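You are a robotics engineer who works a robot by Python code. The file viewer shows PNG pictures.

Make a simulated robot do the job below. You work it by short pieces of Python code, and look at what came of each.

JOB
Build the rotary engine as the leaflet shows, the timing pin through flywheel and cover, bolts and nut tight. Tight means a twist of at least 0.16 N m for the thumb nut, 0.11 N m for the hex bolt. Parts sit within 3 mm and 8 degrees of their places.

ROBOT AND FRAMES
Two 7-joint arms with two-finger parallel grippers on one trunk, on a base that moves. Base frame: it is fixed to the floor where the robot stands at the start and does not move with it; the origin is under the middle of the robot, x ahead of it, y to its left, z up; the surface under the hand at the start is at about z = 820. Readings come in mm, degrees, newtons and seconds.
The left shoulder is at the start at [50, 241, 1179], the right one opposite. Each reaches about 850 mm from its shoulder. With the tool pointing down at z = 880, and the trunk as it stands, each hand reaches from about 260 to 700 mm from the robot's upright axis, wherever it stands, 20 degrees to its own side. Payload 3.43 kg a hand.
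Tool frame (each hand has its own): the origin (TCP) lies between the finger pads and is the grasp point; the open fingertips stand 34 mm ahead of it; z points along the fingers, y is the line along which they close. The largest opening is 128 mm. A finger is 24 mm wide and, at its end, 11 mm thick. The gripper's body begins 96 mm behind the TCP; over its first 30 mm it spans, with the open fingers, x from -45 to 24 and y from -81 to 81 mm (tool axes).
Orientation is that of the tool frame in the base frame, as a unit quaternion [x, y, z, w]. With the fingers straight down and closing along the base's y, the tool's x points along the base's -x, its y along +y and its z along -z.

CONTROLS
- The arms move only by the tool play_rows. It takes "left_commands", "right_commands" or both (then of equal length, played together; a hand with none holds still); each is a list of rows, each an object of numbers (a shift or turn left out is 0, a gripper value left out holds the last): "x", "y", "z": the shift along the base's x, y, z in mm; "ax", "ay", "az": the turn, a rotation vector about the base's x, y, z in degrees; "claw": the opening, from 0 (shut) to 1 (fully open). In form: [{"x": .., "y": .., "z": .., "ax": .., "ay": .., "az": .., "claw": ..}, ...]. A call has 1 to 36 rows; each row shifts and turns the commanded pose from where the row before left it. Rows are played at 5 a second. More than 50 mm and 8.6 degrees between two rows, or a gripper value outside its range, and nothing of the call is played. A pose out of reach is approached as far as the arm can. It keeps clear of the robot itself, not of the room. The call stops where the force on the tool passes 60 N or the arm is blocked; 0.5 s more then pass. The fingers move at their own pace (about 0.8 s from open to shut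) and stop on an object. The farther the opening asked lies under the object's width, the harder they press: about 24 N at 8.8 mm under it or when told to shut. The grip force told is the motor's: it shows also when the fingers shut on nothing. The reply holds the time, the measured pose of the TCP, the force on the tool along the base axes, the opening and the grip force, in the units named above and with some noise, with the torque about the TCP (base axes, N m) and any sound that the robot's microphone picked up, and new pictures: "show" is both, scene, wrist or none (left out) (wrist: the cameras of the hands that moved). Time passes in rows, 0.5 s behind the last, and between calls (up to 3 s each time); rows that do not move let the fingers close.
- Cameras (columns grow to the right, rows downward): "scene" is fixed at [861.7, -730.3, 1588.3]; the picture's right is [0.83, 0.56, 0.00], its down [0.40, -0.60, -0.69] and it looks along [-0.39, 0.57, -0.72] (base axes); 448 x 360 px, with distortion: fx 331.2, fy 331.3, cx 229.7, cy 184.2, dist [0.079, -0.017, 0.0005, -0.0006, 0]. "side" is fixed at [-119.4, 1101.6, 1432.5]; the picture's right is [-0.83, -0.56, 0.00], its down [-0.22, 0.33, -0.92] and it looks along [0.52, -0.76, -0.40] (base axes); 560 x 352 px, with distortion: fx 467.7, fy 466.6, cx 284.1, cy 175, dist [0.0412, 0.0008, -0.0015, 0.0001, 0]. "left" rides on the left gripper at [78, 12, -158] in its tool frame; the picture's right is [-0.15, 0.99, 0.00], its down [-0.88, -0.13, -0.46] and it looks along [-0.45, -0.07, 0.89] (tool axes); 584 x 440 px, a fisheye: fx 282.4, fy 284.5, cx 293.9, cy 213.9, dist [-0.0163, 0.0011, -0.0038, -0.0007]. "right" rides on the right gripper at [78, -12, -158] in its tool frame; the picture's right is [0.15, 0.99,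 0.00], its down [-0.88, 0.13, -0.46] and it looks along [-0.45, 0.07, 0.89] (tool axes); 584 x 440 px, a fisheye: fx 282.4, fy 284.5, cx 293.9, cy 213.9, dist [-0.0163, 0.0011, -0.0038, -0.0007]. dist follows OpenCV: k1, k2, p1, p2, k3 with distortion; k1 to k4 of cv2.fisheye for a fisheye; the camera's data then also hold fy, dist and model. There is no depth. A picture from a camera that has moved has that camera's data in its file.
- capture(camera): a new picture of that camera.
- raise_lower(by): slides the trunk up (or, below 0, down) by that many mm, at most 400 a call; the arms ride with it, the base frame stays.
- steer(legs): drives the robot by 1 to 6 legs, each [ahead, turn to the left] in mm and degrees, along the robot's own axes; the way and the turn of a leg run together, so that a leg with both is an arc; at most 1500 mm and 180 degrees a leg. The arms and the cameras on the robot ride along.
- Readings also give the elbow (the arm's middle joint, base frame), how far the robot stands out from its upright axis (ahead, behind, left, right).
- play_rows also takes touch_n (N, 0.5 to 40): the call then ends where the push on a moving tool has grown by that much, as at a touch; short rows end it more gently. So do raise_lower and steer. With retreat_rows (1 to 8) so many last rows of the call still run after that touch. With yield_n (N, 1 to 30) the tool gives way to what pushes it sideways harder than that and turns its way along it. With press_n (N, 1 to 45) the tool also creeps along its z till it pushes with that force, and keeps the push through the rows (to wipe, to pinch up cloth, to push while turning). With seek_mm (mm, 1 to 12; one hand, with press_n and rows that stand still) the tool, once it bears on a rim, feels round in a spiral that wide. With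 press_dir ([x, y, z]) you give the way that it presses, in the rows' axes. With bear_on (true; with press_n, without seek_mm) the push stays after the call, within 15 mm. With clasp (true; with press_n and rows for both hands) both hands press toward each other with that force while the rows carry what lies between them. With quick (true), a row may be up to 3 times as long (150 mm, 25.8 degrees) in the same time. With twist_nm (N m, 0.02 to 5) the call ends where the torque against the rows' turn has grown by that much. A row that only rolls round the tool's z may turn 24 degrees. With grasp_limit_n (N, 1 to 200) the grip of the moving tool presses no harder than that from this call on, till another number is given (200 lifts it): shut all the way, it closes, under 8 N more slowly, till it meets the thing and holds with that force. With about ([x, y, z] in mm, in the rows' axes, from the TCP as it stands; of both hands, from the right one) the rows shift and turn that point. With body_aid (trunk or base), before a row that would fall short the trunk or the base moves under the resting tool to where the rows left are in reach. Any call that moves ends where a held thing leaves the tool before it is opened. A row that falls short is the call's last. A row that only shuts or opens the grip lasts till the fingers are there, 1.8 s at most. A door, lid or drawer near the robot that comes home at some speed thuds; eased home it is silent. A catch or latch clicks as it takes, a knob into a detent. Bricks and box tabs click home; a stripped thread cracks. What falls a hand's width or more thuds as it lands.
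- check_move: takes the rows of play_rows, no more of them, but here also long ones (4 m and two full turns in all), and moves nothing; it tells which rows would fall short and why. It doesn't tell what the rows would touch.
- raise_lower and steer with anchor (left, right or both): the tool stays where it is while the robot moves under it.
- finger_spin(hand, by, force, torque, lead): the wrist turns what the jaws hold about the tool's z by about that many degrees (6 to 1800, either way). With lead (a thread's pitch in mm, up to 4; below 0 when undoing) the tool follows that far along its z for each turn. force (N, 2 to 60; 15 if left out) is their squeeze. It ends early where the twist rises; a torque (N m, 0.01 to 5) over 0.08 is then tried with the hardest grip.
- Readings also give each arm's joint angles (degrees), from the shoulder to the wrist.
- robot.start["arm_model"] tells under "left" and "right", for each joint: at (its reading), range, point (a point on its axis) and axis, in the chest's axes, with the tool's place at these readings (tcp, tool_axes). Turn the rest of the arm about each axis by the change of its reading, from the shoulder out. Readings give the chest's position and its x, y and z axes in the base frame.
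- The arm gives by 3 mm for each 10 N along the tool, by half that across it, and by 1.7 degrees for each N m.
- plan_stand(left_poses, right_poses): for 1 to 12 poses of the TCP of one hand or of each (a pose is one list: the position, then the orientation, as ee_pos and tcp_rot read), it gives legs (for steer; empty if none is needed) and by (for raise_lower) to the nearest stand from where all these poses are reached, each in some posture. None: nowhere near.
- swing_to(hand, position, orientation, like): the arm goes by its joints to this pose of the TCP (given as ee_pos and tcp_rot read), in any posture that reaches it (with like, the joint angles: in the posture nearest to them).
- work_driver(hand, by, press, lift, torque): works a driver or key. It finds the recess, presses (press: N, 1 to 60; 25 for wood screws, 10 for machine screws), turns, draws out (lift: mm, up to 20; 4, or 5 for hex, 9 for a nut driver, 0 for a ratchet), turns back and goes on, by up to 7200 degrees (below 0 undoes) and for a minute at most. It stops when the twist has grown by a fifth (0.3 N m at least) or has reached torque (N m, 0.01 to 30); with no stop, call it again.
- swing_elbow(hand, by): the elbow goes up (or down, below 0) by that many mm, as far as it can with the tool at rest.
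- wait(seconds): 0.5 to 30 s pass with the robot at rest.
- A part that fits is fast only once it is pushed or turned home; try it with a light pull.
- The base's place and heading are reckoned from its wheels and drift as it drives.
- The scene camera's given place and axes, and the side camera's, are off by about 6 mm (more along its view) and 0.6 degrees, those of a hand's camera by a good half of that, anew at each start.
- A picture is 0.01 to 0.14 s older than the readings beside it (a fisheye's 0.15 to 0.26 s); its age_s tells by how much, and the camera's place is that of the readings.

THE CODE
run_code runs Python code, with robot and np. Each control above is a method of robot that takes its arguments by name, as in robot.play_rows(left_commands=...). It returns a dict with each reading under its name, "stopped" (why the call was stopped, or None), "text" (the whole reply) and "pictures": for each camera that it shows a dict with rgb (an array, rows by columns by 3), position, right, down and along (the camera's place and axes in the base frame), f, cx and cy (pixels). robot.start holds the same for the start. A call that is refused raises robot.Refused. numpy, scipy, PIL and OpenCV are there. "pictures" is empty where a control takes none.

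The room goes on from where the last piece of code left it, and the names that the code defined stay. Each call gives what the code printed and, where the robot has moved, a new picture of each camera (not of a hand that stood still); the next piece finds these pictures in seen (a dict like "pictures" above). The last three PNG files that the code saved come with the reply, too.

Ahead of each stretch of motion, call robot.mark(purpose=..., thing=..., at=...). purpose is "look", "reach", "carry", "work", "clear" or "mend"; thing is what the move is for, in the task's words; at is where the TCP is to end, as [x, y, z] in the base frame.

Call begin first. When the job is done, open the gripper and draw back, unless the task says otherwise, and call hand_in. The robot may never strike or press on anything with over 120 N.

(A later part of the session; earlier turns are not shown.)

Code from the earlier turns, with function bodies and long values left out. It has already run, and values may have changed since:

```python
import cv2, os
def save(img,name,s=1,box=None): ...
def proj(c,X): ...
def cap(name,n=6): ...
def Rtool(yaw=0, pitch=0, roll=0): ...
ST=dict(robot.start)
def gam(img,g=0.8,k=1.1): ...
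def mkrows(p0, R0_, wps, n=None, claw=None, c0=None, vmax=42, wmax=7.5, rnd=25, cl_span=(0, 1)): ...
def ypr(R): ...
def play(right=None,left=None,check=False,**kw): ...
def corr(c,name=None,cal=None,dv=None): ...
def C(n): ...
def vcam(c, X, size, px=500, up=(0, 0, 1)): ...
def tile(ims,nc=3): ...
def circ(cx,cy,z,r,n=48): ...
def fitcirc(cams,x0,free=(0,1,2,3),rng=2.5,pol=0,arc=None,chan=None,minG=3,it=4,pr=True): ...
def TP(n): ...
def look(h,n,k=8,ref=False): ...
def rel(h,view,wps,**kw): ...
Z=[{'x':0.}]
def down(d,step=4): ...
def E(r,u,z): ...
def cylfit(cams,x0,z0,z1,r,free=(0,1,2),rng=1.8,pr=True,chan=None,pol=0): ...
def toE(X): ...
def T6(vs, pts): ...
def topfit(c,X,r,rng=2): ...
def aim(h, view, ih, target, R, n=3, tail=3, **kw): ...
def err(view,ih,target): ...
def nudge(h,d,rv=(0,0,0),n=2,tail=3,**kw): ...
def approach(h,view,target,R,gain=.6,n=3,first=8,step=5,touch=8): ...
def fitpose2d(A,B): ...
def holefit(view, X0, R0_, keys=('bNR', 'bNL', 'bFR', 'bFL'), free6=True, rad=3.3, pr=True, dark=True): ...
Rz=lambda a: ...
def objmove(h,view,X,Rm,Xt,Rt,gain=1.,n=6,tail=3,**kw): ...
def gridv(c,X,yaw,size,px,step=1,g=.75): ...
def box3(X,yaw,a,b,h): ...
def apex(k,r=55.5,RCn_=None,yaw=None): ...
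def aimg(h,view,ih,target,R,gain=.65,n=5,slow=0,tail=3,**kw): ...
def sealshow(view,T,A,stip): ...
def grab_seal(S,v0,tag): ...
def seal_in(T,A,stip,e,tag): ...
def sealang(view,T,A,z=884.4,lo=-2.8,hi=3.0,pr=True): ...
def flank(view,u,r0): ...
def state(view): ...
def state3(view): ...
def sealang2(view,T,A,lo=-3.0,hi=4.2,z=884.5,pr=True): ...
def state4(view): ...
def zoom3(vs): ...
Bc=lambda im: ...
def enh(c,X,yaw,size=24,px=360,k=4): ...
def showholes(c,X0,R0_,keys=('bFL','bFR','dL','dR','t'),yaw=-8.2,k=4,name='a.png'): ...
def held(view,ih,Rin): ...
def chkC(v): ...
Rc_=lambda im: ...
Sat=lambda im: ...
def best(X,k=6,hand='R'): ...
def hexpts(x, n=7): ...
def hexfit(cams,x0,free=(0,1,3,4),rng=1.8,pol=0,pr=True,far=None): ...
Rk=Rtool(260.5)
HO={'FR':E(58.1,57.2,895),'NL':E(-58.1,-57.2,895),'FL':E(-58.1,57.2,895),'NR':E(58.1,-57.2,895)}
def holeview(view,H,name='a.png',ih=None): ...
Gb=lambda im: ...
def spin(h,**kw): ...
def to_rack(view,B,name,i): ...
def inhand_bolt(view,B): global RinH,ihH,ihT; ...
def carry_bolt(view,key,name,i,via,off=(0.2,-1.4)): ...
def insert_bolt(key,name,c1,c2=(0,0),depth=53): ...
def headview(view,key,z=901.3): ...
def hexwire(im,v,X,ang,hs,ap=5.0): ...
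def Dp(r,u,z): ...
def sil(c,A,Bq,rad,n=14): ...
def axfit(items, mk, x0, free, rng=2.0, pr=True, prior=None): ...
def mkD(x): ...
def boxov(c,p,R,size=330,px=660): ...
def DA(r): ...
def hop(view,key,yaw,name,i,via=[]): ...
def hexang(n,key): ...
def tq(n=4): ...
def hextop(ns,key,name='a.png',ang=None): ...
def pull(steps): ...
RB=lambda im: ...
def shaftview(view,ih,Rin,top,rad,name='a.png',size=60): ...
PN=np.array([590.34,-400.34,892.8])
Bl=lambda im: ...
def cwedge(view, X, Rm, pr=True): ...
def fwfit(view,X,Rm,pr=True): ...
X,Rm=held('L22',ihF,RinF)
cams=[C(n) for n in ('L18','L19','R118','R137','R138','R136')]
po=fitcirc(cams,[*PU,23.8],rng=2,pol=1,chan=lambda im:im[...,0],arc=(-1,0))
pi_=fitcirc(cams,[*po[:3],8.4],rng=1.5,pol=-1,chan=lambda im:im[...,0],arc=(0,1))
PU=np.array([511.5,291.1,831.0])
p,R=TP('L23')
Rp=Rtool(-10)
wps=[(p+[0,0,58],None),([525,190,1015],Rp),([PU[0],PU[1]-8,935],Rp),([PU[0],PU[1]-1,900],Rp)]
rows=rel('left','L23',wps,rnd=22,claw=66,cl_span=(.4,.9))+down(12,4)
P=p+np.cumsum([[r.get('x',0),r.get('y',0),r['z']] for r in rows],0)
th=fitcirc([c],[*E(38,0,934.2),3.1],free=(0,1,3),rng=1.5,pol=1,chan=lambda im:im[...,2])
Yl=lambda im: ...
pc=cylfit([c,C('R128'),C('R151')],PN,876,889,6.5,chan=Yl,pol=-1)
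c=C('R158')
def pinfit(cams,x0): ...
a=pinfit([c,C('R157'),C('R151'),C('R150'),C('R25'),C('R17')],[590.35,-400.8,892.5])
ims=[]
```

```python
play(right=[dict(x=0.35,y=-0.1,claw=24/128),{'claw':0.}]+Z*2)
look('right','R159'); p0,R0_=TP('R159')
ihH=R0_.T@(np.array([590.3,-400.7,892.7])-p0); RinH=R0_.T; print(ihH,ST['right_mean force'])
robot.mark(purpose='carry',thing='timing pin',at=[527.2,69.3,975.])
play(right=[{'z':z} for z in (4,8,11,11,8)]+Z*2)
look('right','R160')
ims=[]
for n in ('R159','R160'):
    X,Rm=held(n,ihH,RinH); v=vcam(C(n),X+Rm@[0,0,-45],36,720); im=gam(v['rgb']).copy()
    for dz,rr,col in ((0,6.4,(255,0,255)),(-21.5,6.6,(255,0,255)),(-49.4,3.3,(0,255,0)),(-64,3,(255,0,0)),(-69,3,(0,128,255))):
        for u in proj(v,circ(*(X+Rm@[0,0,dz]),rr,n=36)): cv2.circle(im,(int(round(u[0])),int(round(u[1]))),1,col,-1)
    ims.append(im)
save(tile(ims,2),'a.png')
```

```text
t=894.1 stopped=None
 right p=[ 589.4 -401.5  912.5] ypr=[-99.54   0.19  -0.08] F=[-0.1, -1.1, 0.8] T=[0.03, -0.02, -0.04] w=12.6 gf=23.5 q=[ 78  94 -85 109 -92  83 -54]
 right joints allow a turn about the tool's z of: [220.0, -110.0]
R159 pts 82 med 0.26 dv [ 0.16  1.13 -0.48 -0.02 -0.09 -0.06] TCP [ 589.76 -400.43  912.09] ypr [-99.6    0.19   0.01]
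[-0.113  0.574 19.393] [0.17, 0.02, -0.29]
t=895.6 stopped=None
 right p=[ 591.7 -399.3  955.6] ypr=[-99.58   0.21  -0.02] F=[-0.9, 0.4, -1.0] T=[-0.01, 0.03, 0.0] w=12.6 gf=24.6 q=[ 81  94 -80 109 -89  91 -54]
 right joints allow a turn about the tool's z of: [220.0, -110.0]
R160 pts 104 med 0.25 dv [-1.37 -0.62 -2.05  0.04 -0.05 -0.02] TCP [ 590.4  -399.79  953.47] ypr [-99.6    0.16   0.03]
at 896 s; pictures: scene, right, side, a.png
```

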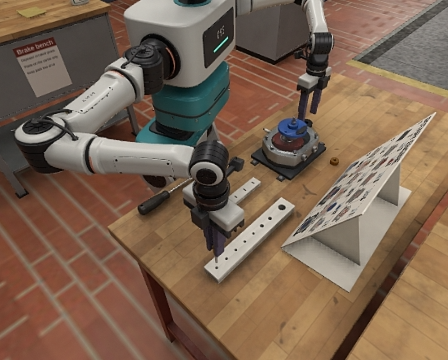

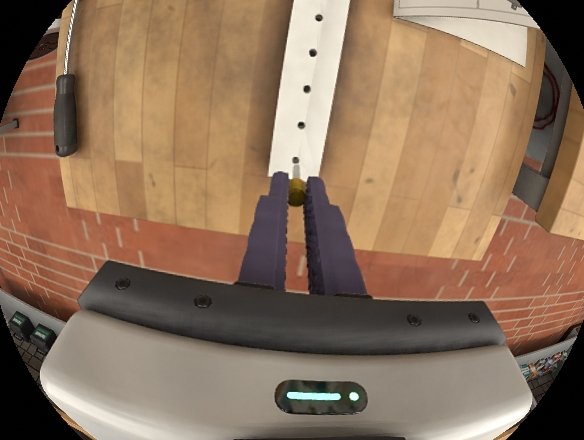

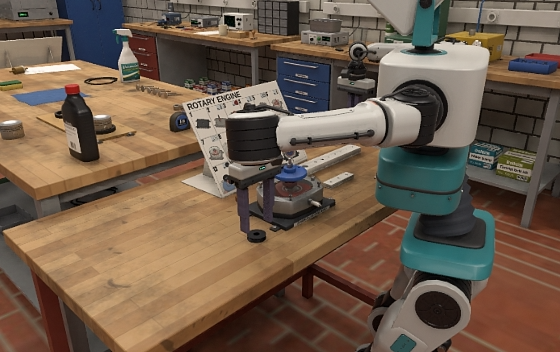

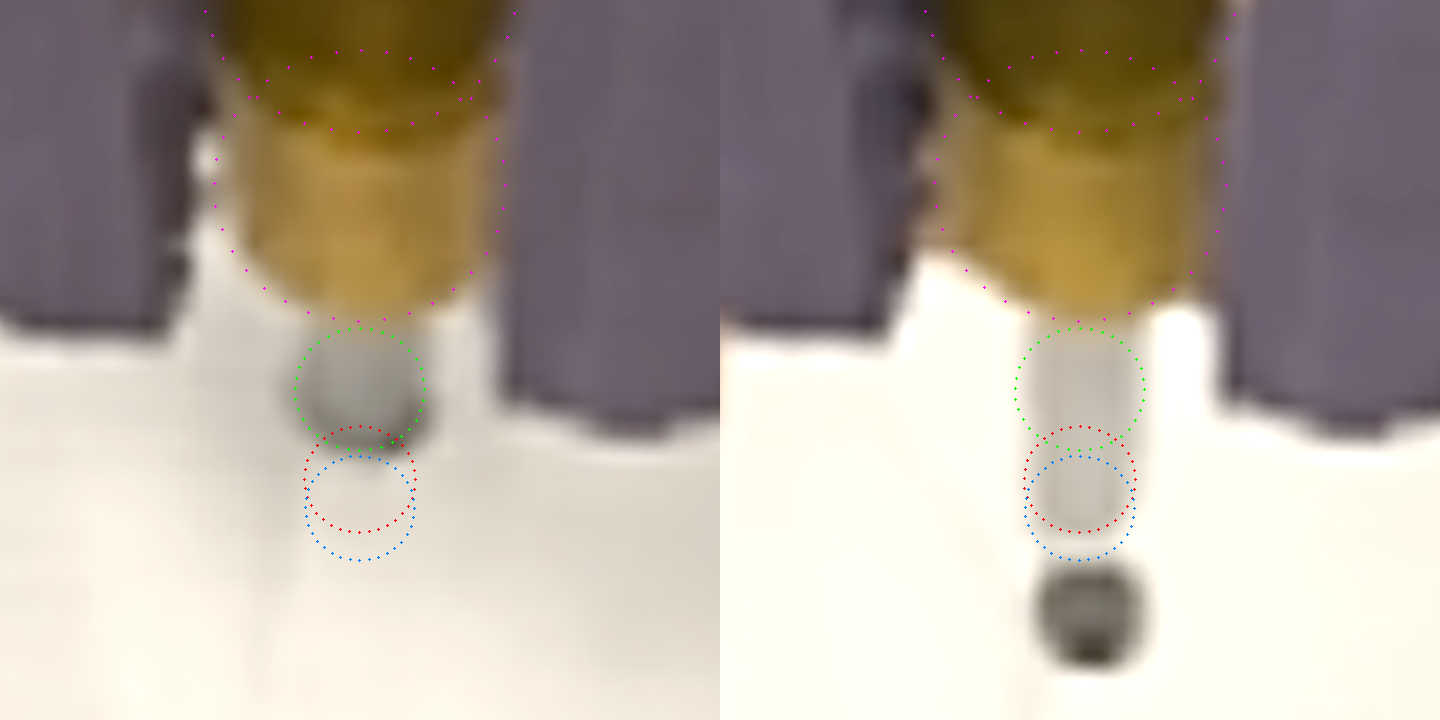

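```python
ihT=ihH+RinH@np.array([0,0,-67.5]); ihT[1]-=0.35; print(ihT)
HO['T']=np.array([527.35,69.35,934.2])
p,R=TP('R160'); pt=HO['T']+[-0.3,-0.8,6]-Rk@ihT
rows=mkrows(p,R,[([570,-150,1030],Rk),(pt+[0,-8,20],Rk),(pt+[0,0,14],Rk)],rnd=22)+down(14,3.5)
P=p+np.cumsum([[r.get('x',0),r.get('y',0),r['z']] for r in rows],0); print(P.round(0).tolist())
r=play(right=rows+Z*3,check=True)
def pinhole(view):
    H=HO['T']; c=C(view); p,R=TP(view); v=vcam(c,H,36,720); im=gam(v['rgb'],.6).copy(); T=p+R@ihT; print('tip-hole',(T-H).round(2)); im2=im.copy()
    for XX,col in ((circ(*H,3.3,n=36),(255,0,0)),(circ(T[0],T[1],T[2]+1.8,3,n=36),(0,255,0))):
        for u in proj(v,XX): cv2.circle(im,(int(round(u[0])),int(round(u[1]))),1,col,-1)
    save(np.hstack([im2,im]),'a.png')
if r is not None:
    look('right','R161'); pinhole('R161')
```

```text
[ 0.115  0.213 86.893]
[[590.0, -390.0, 957.0], [587.0, -360.0, 966.0], [584.0, -321.0, 977.0], [581.0, -283.0, 989.0], [578.0, -244.0, 1001.0], [575.0, -205.0, 1013.0], [571.0, -166.0, 1025.0], [565.0, -127.0, 1032.0], [557.0, -87.0, 1035.0], [549.0, -48.0, 1038.0], [541.0, -8.0, 1042.0], [533.0, 32.0, 1045.0], [528.0, 60.0, 1044.0], [527.0, 68.0, 1041.0], [527.0, 68.0, 1038.0], [527.0, 68.0, 1034.0], [527.0, 68.0, 1031.0], [527.0, 68.0, 1027.0]]
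t=899.9 stopped=None
 right p=[ 528.3   69.2 1027.4] ypr=[-99.57  -0.05   0.01] F=[-0.2, -1.2, -0.4] T=[0.0, 0.01, 0.0] w=12.6 gf=23.6 q=[ 98  18 -83 106 -80  97  20]
 right joints allow a turn about the tool's z of: [200.0, -190.0]
R161 pts 181 med 0.15 dv [-0.94  1.21  0.19  0.03 -0.11  0.05] TCP [ 527.69   70.48 1027.59] ypr [-99.52  -0.1    0.12]
tip-hole [0.77 1.32 6.5 ]
at 900 s; pictures: scene, right, side, a.png
```

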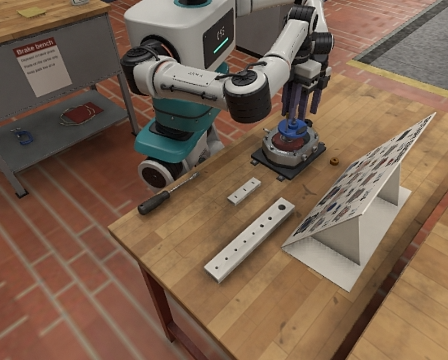

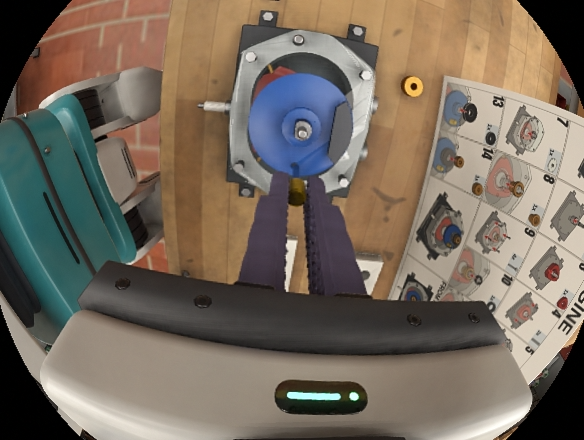

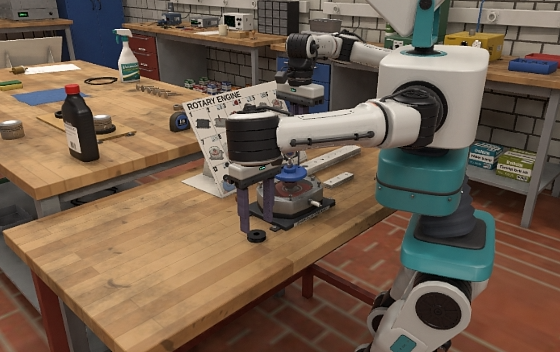

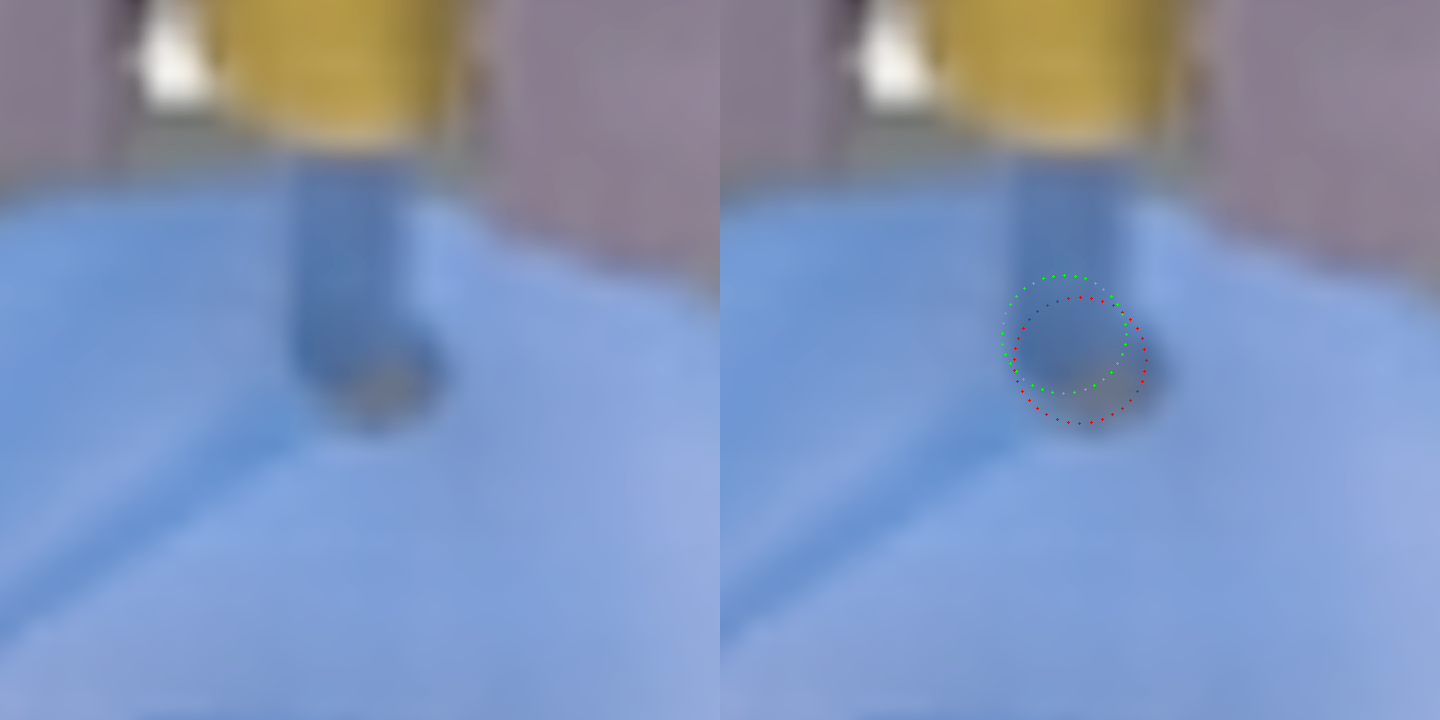

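```python
HO['T']=np.array([526.55,69.8,934.2])
nudge('right',[-1.1,-0.45,-3.5],n=3,touch_n=4)
look('right','R162'); pinhole('R162')
```

```text
t=901.3 stopped=None
 right p=[ 527.5   68.4 1023.9] ypr=[-99.59  -0.13   0.01] F=[-0.2, 0.4, 0.3] T=[-0.01, 0.01, -0.02] w=12.6 gf=23.7 q=[ 97  18 -83 106 -81  97  20]
 right joints allow a turn about the tool's z of: [200.0, -190.0]
R162 pts 169 med 0.16 dv [-1.17  0.41 -0.28 -0.07 -0.1   0.07] TCP [ 526.75   68.65 1023.74] ypr [-99.53  -0.08   0.12]
tip-hole [ 0.63 -0.98  2.65]
at 901 s; pictures: scene, right, side, a.png
```

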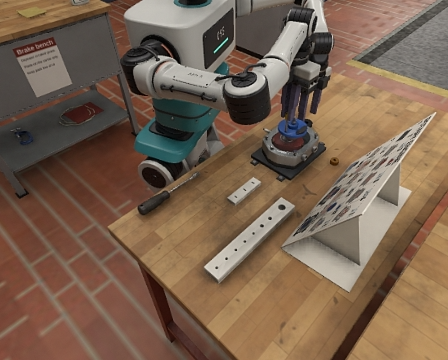

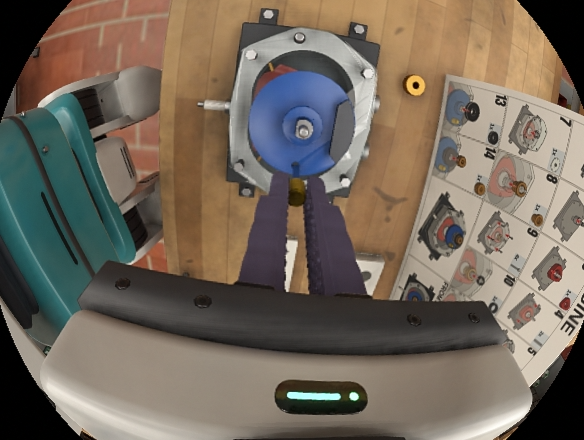

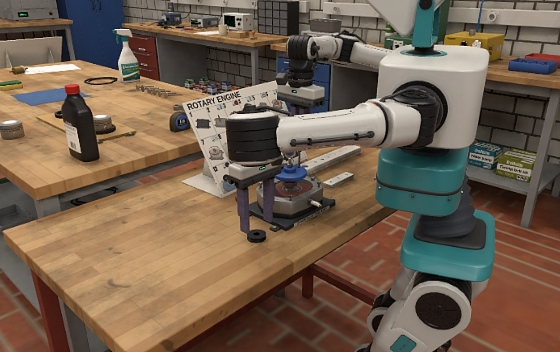

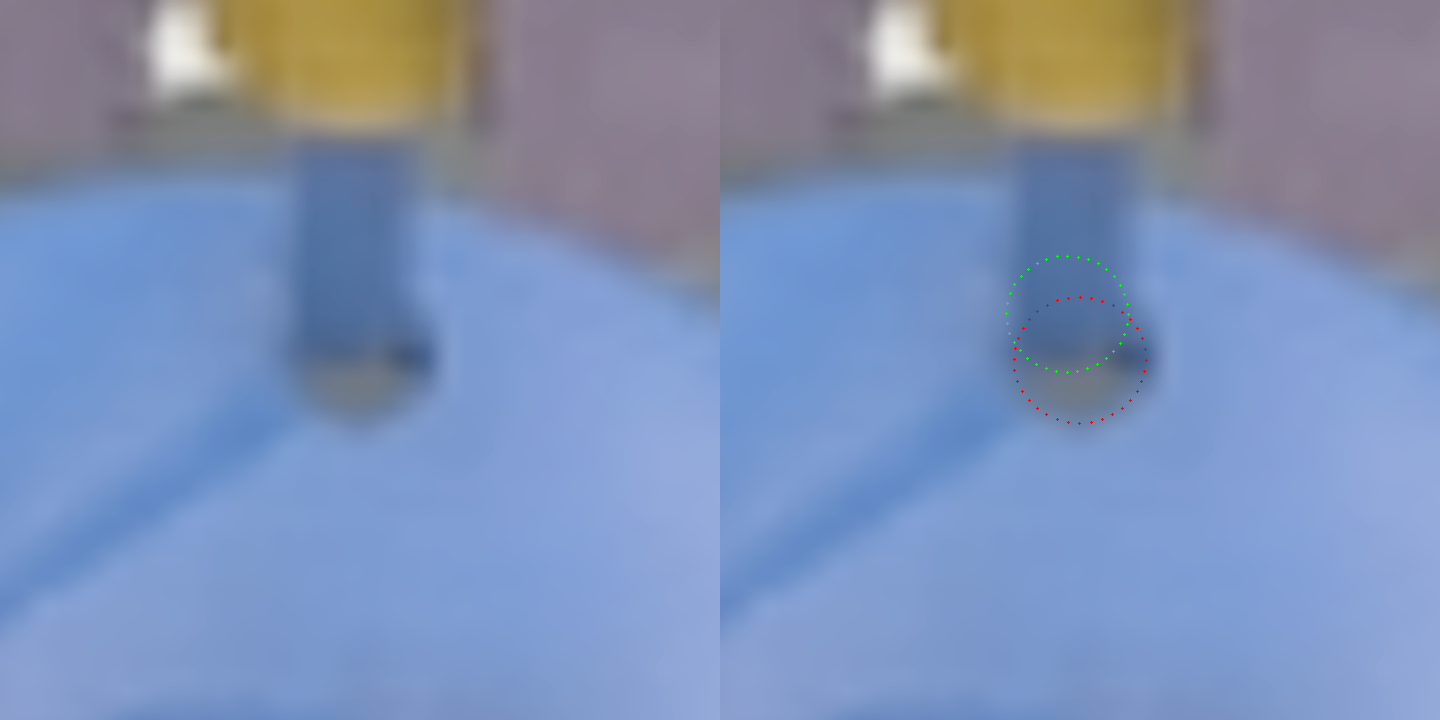

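```python
rows=[dict(x=-0.1,y=0.35,z=-0.6)]*2+down(12,2)+[dict(x=0.08,y=-0.03,z=-4.)]*5+down(19,2.4)
play(right=[dict(r) for r in rows]+Z*2,touch_n=5)
look('right','R163'); p,R=TP('R163'); T=p+R@ihT; print('tip',T.round(2),toE(T).round(2),'head top',(p+R@ihH).round(2))
sd=corr(cap('side',16)); sc=corr(cap('scene',16))
save(tile([gam(vcam(c,E(38,0,920),110,500)['rgb'],.7) for c in (C('R163'),sd,sc)],3),'a.png')
```

```text
t=906.3 stopped=stopped in row 22 (right hand): the force on the tool changed by as much as was asked; the commanded pose now lies on the row's line, as far along as the tool got
 right p=[527.6  68.2 974.9] ypr=[-99.53  -0.32  -0.11] F=[0.6, -0.1, 0.5] T=[0.04, 0.0, 0.0] w=12.6 gf=23.7 q=[ 92  19 -87 108 -87  93  21]
 right joints allow a turn about the tool's z of: [150.0, -190.0] | stopped in row 22 (right hand): the force on the tool changed by as much as was asked; the commanded pose now lies on the row's line, as far along as the tool got
R163 pts 118 med 0.21 dv [-1.04  0.84 -0.36 -0.12 -0.11  0.02] TCP [526.9   68.71 974.75] ypr [-99.51  -0.22   0.02]
tip [527.22  69.11 887.86] [38.19  0.1 ] head top [527.47  68.58 955.36]
at 906 s; pictures: scene, right, side, a.png
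```

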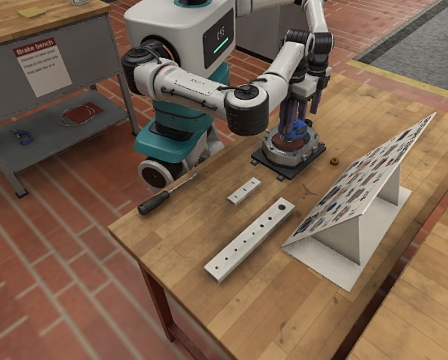

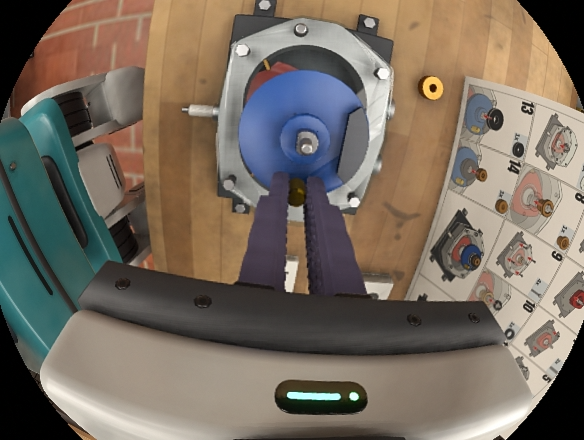

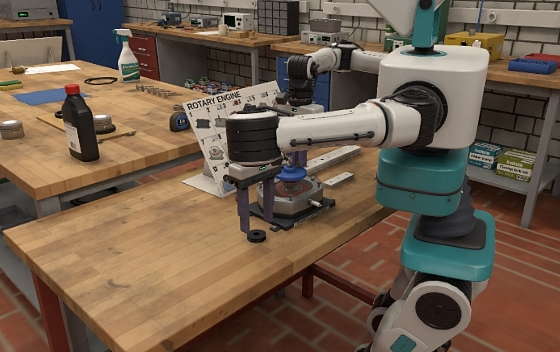

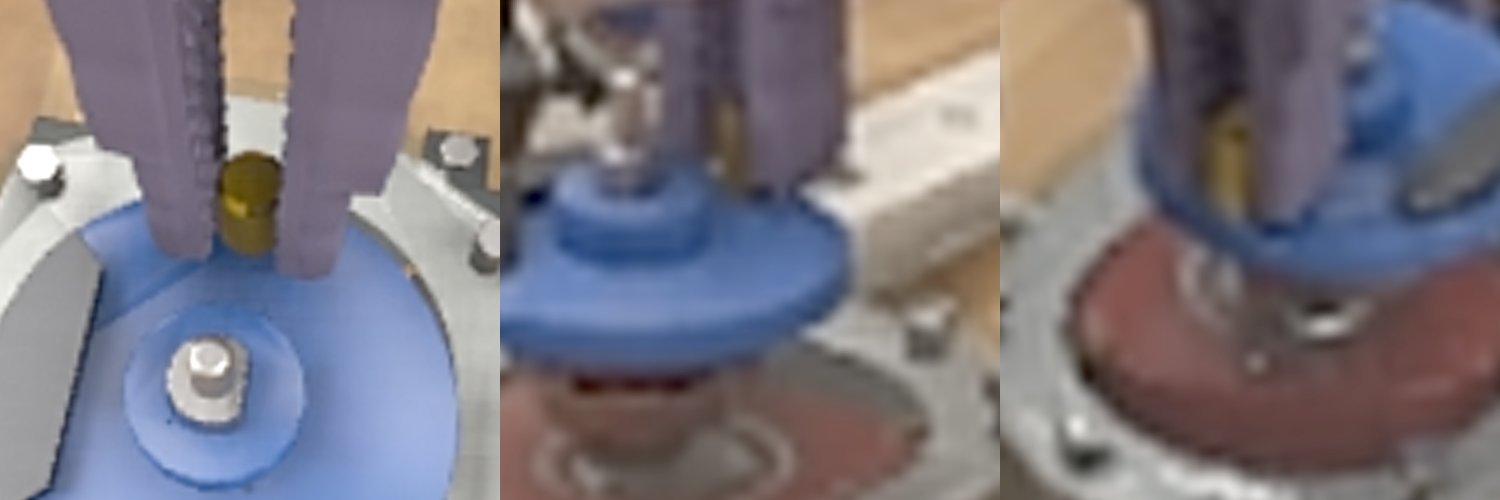

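```python
robot.mark(purpose='clear',thing='timing pin',at=[550,-160,990])
play(right=[{'claw':26/128}]+Z)
p,R=TP('R163')
rows=rel('right','R163',[(p+[0,0,32],None),([538,-30,1008],Rtool(232)),([550,-160,990],Rtool(185))],rnd=20,claw=50,cl_span=(.4,1))
r=play(right=rows+Z*2,check=True)
look('right','R164'); c=C('R164')
v=vcam(c,E(30,0,920),130,900); im=gam(v['rgb'],.7).copy()
for XX,col in ((circ(*E(38,0,895.8),4.3,n=24),(255,255,0)),(circ(*E(38,0,955.4),6.4,n=24),(255,0,0))):
    for u in proj(v,XX): cv2.circle(im,(int(round(u[0])),int(round(u[1]))),1,col,-1)
save(im,'a.png')
```

```text
t=907.3 stopped=None
 right p=[527.6  68.2 974.9] ypr=[-99.53  -0.32  -0.12] F=[0.4, -0.1, 0.2] T=[-0.01, -0.03, 0.05] w=26.6 gf=0.0 q=[ 92  19 -87 108 -87  93  21]
 right joints allow a turn about the tool's z of: [150.0, -190.0]
t=910.5 stopped=None
 right p=[ 549.2 -159.4  990.3] ypr=[-174.98   -0.3    -0.21] F=[0.2, 0.4, 0.1] T=[-0.03, 0.03, 0.0] w=49.7 gf=0.1 q=[ 95  64 -86 128 -83  95  71]
 right joints allow a turn about the tool's z of: [100.0, -240.0]
R164 pts 143 med 0.14 dv [ 0.34 -1.04 -0.09  0.03 -0.05  0.06] TCP [ 549.66 -160.45  990.09] ypr [-174.92   -0.35   -0.23]
at 910 s; pictures: scene, right, side, a.png
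```

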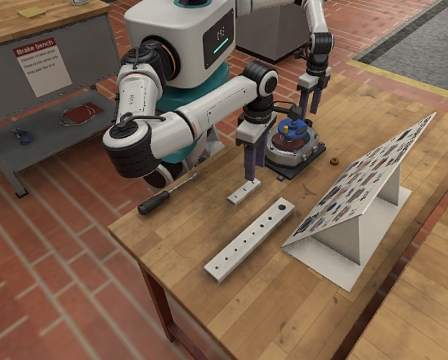

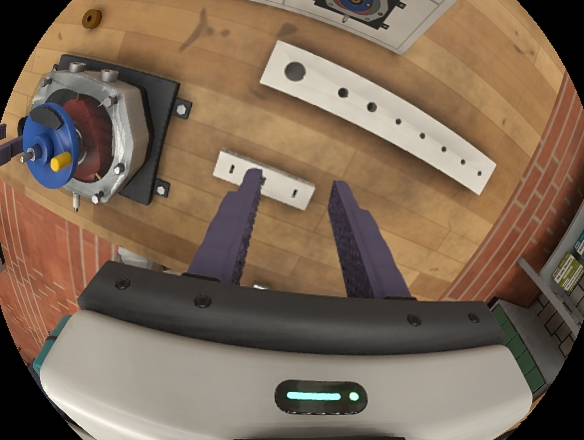

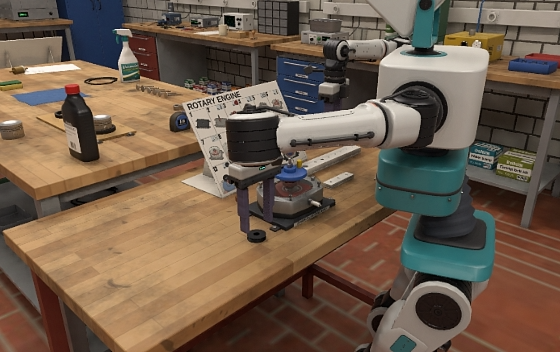

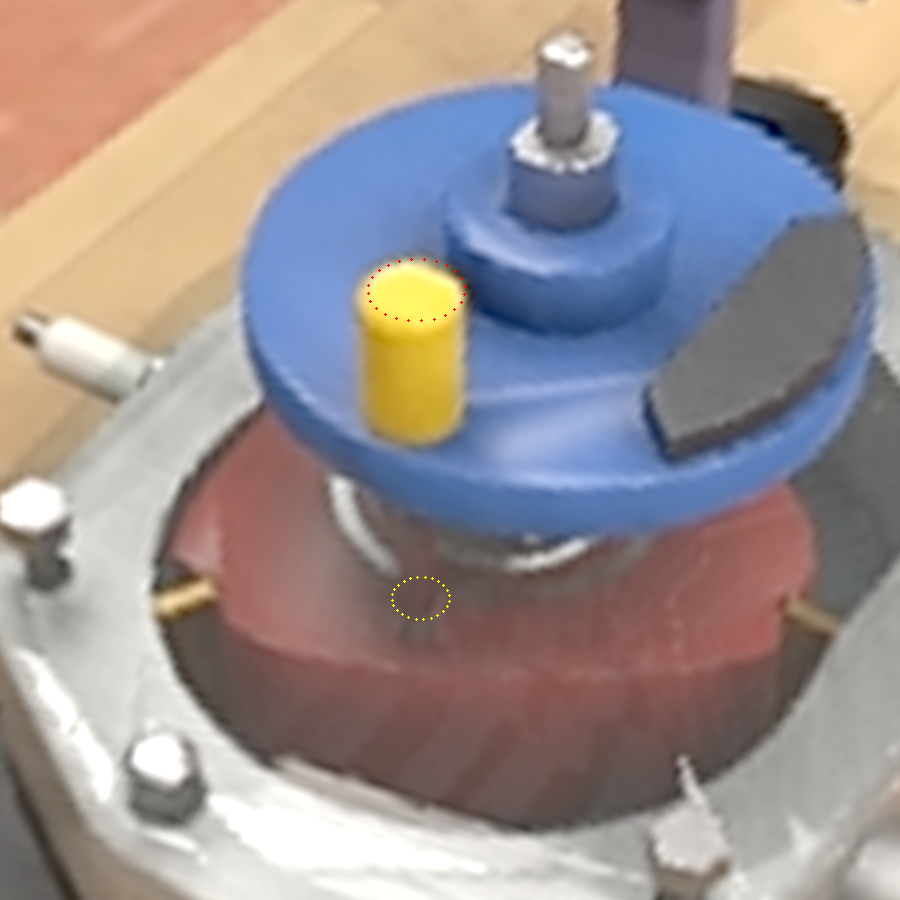

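```python
robot.mark(purpose='reach',thing='pulley',at=[511.5,291.1,855.])
look('left','L25')
approach('left','L25',[PU[0],PU[1],855.0],Rp,gain=.6,first=14,step=4,touch=5)
look('left','L26'); x=fitcirc([C('L26')],[*PU,8.25],free=(0,1,3),rng=1.5,pol=-1,chan=lambda im:im[...,0],arc=(0,1)); print(ST['left_mean force'])
```

```text
L25 pts 86 med 0.15 dv [ 1.62  0.24 -0.77  0.07 -0.11  0.05] TCP [510.58 290.29 888.13] ypr [-10.21   0.06  -0.08]
t=912.6 stopped=None
 left p=[510.6 289.1 856.2] ypr=[-10.3    0.02  -0.09] F=[0.0, 0.3, -0.5] T=[0.01, 0.01, 0.02] w=66.4 gf=0.0 q=[  89   48 -106  115  -98   75 -134]
 left joints allow a turn about the tool's z of: [40.0, -310.0]
L26 pts 57 med 0.3 dv [ 0.18  0.37 -0.69  0.03  0.05  0.04] TCP [510.64 289.62 855.47] ypr [-10.27  -0.04  -0.07]
circle [511.2  291.4  831.     8.05] n 29 med 0.08
[0.08, 0.07, -0.58]
at 913 s; pictures: scene, left, side
```

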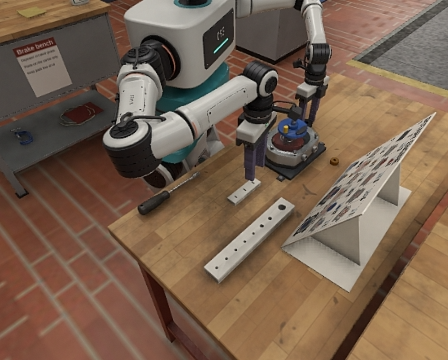

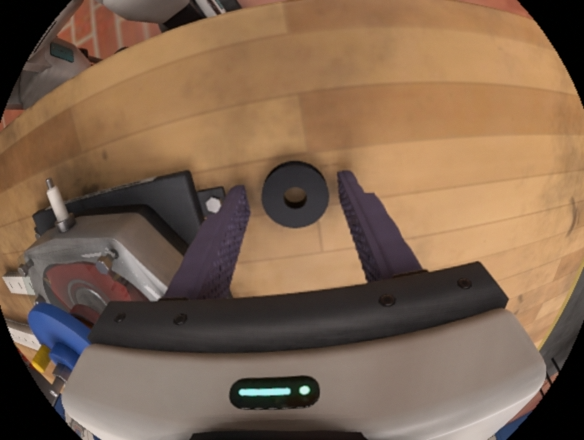

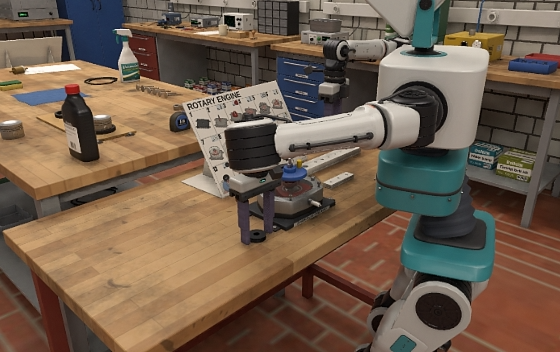

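```python
c=look('left','L27')
print(TP('L27')[0], ypr(TP('L27')[1]))
save(gam(c['rgb'],.7),'a.png',1.5)
NU=np.array([681.2,147.3,833.])
print(best(NU,8,'R')); print(best(NU,8,'L'))
ims=[]
for d,n,a in (best(NU,5,'R')+best(NU,4,'L')):
    v=vcam(C(n),NU-[0,0,6],60,330); im=gam(v['rgb'],.75).copy(); cv2.putText(im,n,(5,18),0,.6,(255,0,0),1); ims.append(im)
save(tile(ims,3),'b.png')
```

```text
L27 pts 57 med 0.27 dv [ 0.17  0.37 -0.72  0.03  0.05  0.04] TCP [510.65 289.62 855.44] ypr [-10.26  -0.04  -0.07]
[510.646 289.62  855.443] [-10.265  -0.037  -0.069]
[(257, 'R144', 10), (260, 'R125', 14), (264, 'R145', 16), (265, 'R108', 18), (268, 'R106', 19), (268, 'R107', 19), (274, 'R103', 22), (277, 'R102', 22)]
[(238, 'L12', 24), (281, 'L11', 21), (284, 'L10', 21), (356, 'L13', 16), (368, 'L22', 37), (368, 'L23', 37), (371, 'L9', 15), (398, 'L21', 34)]
at 913 s; pictures: a.png, b.png
```

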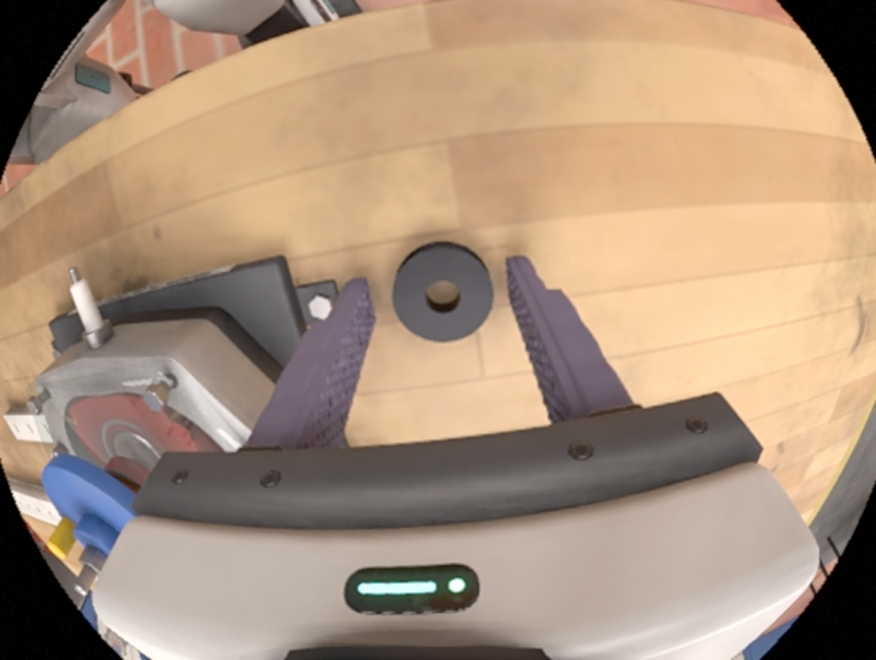

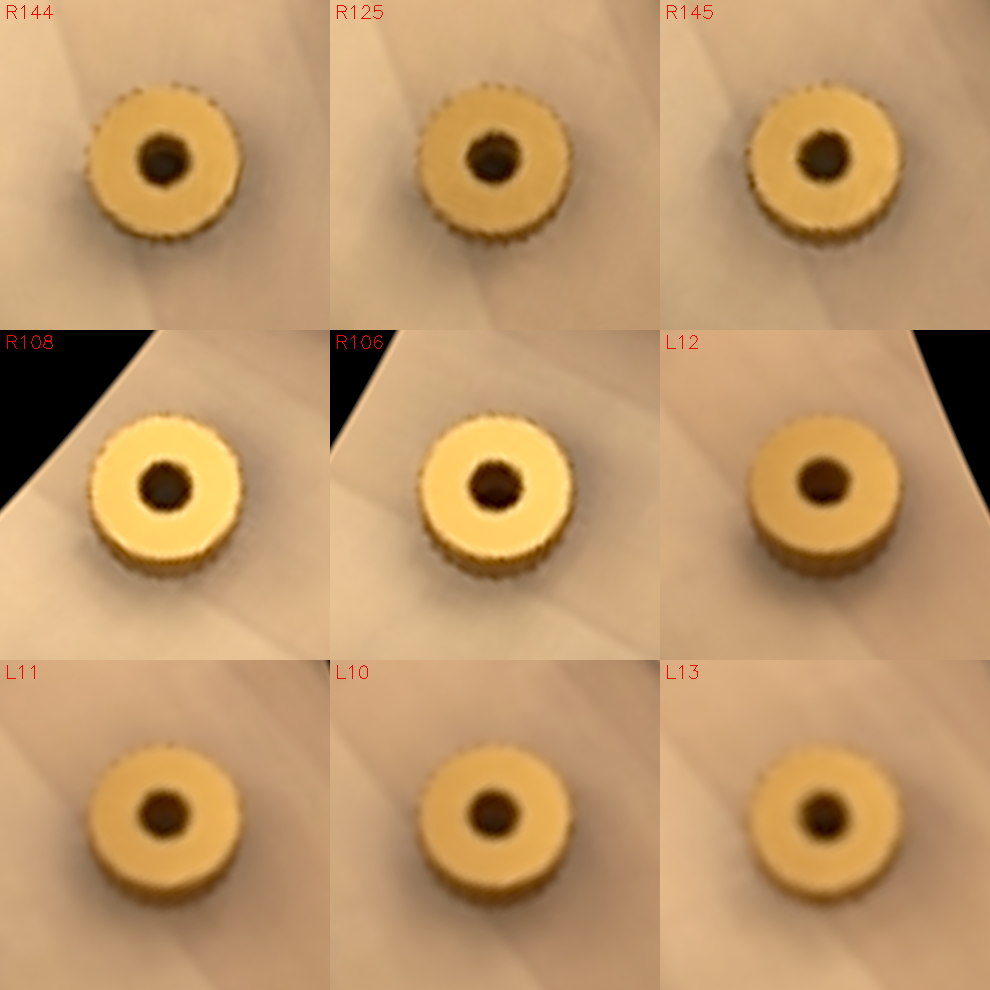

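```python
r=play(left=[dict(x=.4,y=1.0,claw=56/128)]+[dict(claw=0.)]+Z*3)
c=look('left','L28'); p,R=TP('L28'); print(p,ypr(R))
x=fitcirc([c],[511.3,291.3,831,23.9],free=(0,1))
x2=fitcirc([c],[511.3,291.3,831,8.25],free=(0,1))
v=vcam(c,[511.3,291.3,831],90,700); im=gam(v['rgb'],.6).copy()
for XX in (circ(*x),circ(*x2)):
    for u in proj(v,XX): cv2.circle(im,(int(round(u[0])),int(round(u[1]))),1,(0,255,0),-1)
save(im,'a.png')
```

```text
t=914.1 stopped=None
 left p=[511.6 292.4 855.9] ypr=[-10.18   0.08  -0.07] F=[0.8, 0.7, 0.1] T=[-0.02, 0.02, 0.01] w=45.7 gf=23.9 q=[  89   49 -106  115  -98   75 -134]
 left joints allow a turn about the tool's z of: [30.0, -310.0]
L28 pts 51 med 0.21 dv [-0.59  0.1  -0.57 -0.02  0.12  0.  ] TCP [510.7  292.45 855.2 ] ypr [-10.18  -0.04  -0.11]
[510.698 292.447 855.202] [-10.179  -0.036  -0.11 ]
circle [511.56 292.19 831.    23.9 ] n 57 med 0.29
circle [511.49 292.18 831.     8.25] n 63 med 0.1
at 914 s; pictures: scene, left, side, a.png
```

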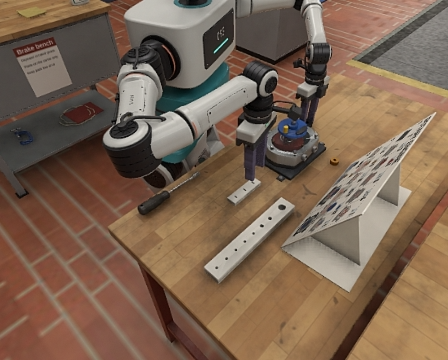

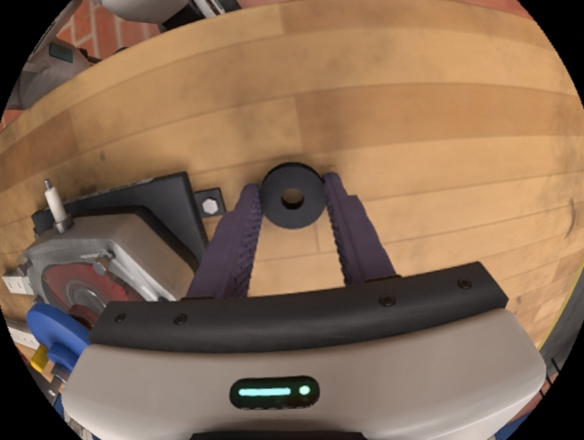

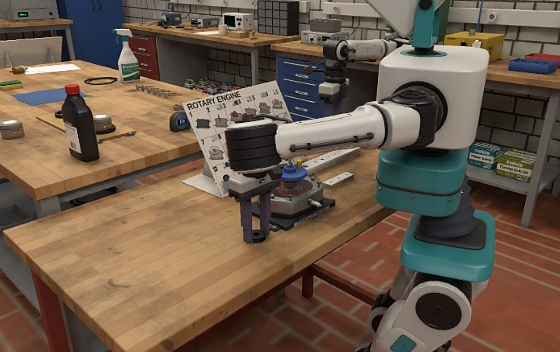

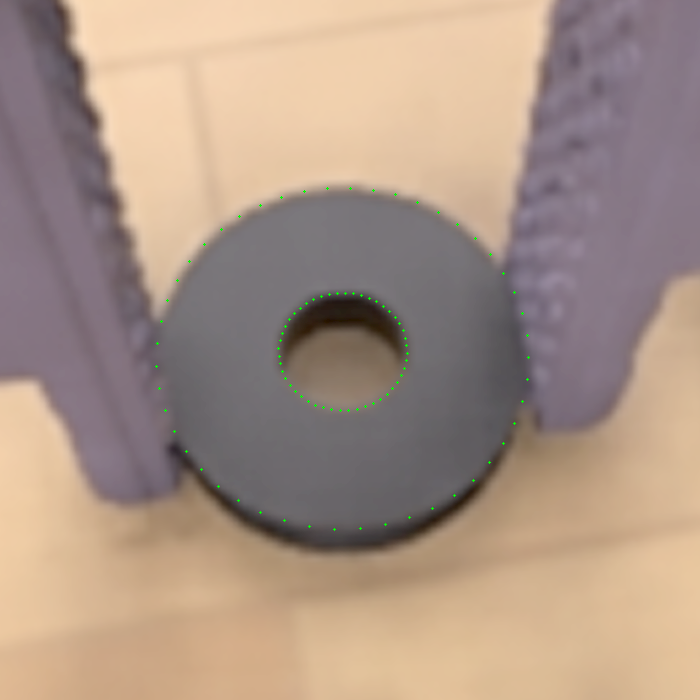

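```python
Xb=np.array([511.5,292.18,819.]); ihP=R.T@(Xb-p); RinP=R.T.copy(); print(ihP)
Rt=Rtool(80.5)
tg=E(0,0,961)-Rt@ihP; print(tg)
wps=[(p+[0,0,70],Rtool(5)),(np.array([p[0]+5,p[1]-45,1035]),Rtool(45)),(np.array([tg[0],tg[1],1040]),Rt),(np.array([tg[0],tg[1],1022]),Rt)]
rows=rel('left','L28',wps,rnd=22)
print(len(rows)); cum=np.cumsum([[q['x'],q['y'],q['z']] for q in rows],0)+p; print(cum.round(0))
print(robot.check_move(left_commands=rows)['text'])
```

```text
[-0.86  -0.051 36.201]
[533.218 105.961 997.201]
15
[[ 511.  292.  864.]
 [ 511.  292.  889.]
 [ 511.  292.  922.]
 [ 512.  285.  944.]
 [ 512.  277.  963.]
 [ 513.  269.  983.]
 [ 514.  261. 1003.]
 [ 515.  252. 1023.]
 [ 517.  236. 1035.]
 [ 521.  208. 1036.]
 [ 524.  179. 1037.]
 [ 528.  150. 1038.]
 [ 531.  121. 1039.]
 [ 533.  107. 1030.]
 [ 533.  106. 1022.]]
every row is in reach
at 914 s; pictures: scene, side
```

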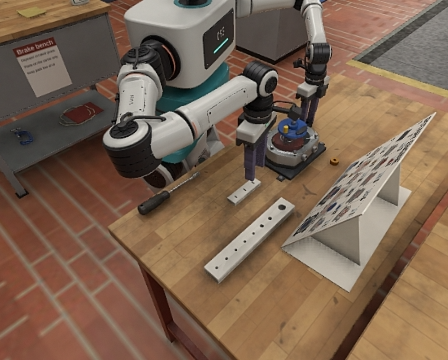

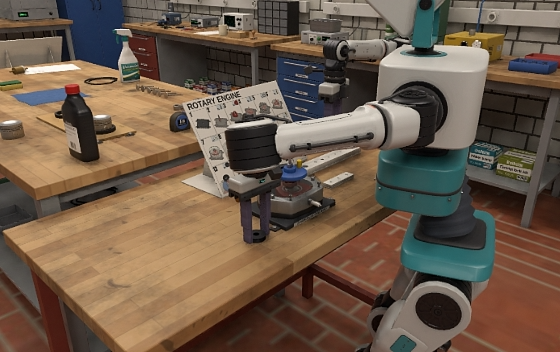

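```python
robot.mark(purpose='carry',thing='pulley',at=[float(tg[0]),float(tg[1]),982.5])
wps=[(p+[0,0,70],Rtool(5)),(np.array([p[0]+5,p[1]-45,1035]),Rtool(45)),(np.array([tg[0],tg[1],1038]),Rt),(np.array([tg[0],tg[1],1012]),Rt)]
r=play(left=rel('left','L28',wps,rnd=22,n=17)+Z*3)
c=look('left','L29'); shaftview('L29',ihP,RinP,12,8.25)
```

```text
t=918.2 stopped=None
 left p=[ 534.2  105.2 1009.8] ypr=[80.43 -0.01  0.24] F=[0.6, 0.4, -0.1] T=[-0.02, 0.03, -0.02] w=45.7 gf=24.0 q=[108  16 -98 103 -74  84 -26]
 left joints allow a turn about the tool's z of: [140.0, -240.0]
L29 pts 169 med 0.17 dv [ 0.35  0.34  0.36 -0.1  -0.04  0.05] TCP [ 534.6   105.29 1010.09] ypr [80.48 -0.1   0.19]
bottom [534.66 106.09 973.89] r,u [0.5  1.36] tilt [90.66  0.01  0.3 ]
at 918 s; pictures: scene, left, side, a.png
```

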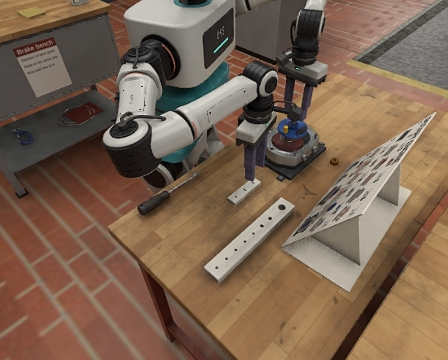

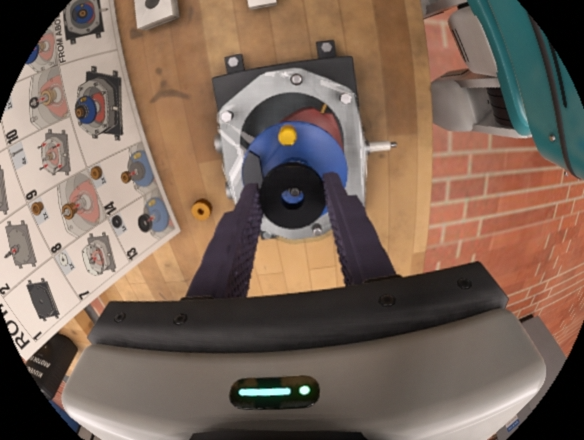

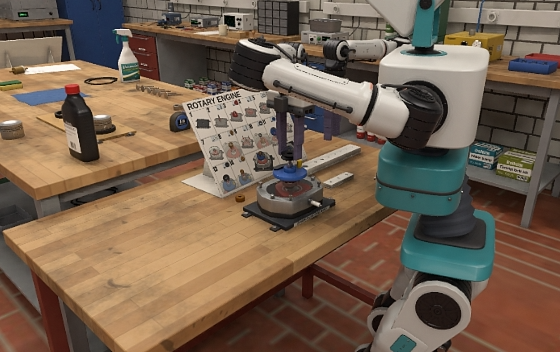

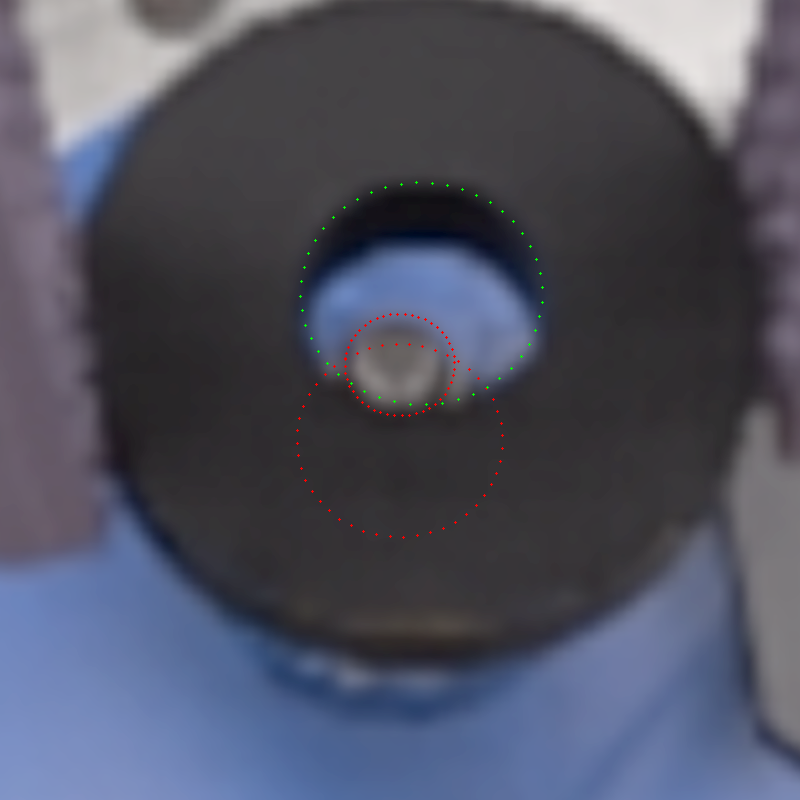

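```python
tg=E(0,0,959.5)-Rt@ihP
r=approach('left','L29',tg,Rt,gain=.7,first=8,step=4,touch=8)
c=look('left','L30'); shaftview('L30',ihP,RinP,12,8.25)
c2=look('right','R165'); v=vcam(c2,E(0,0,955),110,700); save(gam(v['rgb'],.7),'b.png')
```

```text
t=919.8 stopped=None
 left p=[534.4 105.4 997.9] ypr=[80.44 -0.03  0.19] F=[0.1, -0.5, 0.2] T=[0.0, -0.01, 0.01] w=45.7 gf=23.6 q=[107  17 -98 104 -75  83 -26]
 left joints allow a turn about the tool's z of: [150.0, -240.0]
L30 pts 157 med 0.18 dv [-0.96  0.84 -0.89 -0.02  0.06 -0.04] TCP [533.38 106.16 996.97] ypr [80.39 -0.07  0.24]
bottom [533.42 106.98 960.77] r,u [-0.18 -0.02] tilt [90.57 -0.03  0.35]
R165 pts 142 med 0.16 dv [ 0.16 -0.55 -0.22 -0.05 -0.09  0.1 ] TCP [ 549.71 -160.09  989.75] ypr [-174.83   -0.37   -0.12]
at 920 s; pictures: scene, left, side, a.png, b.png
```

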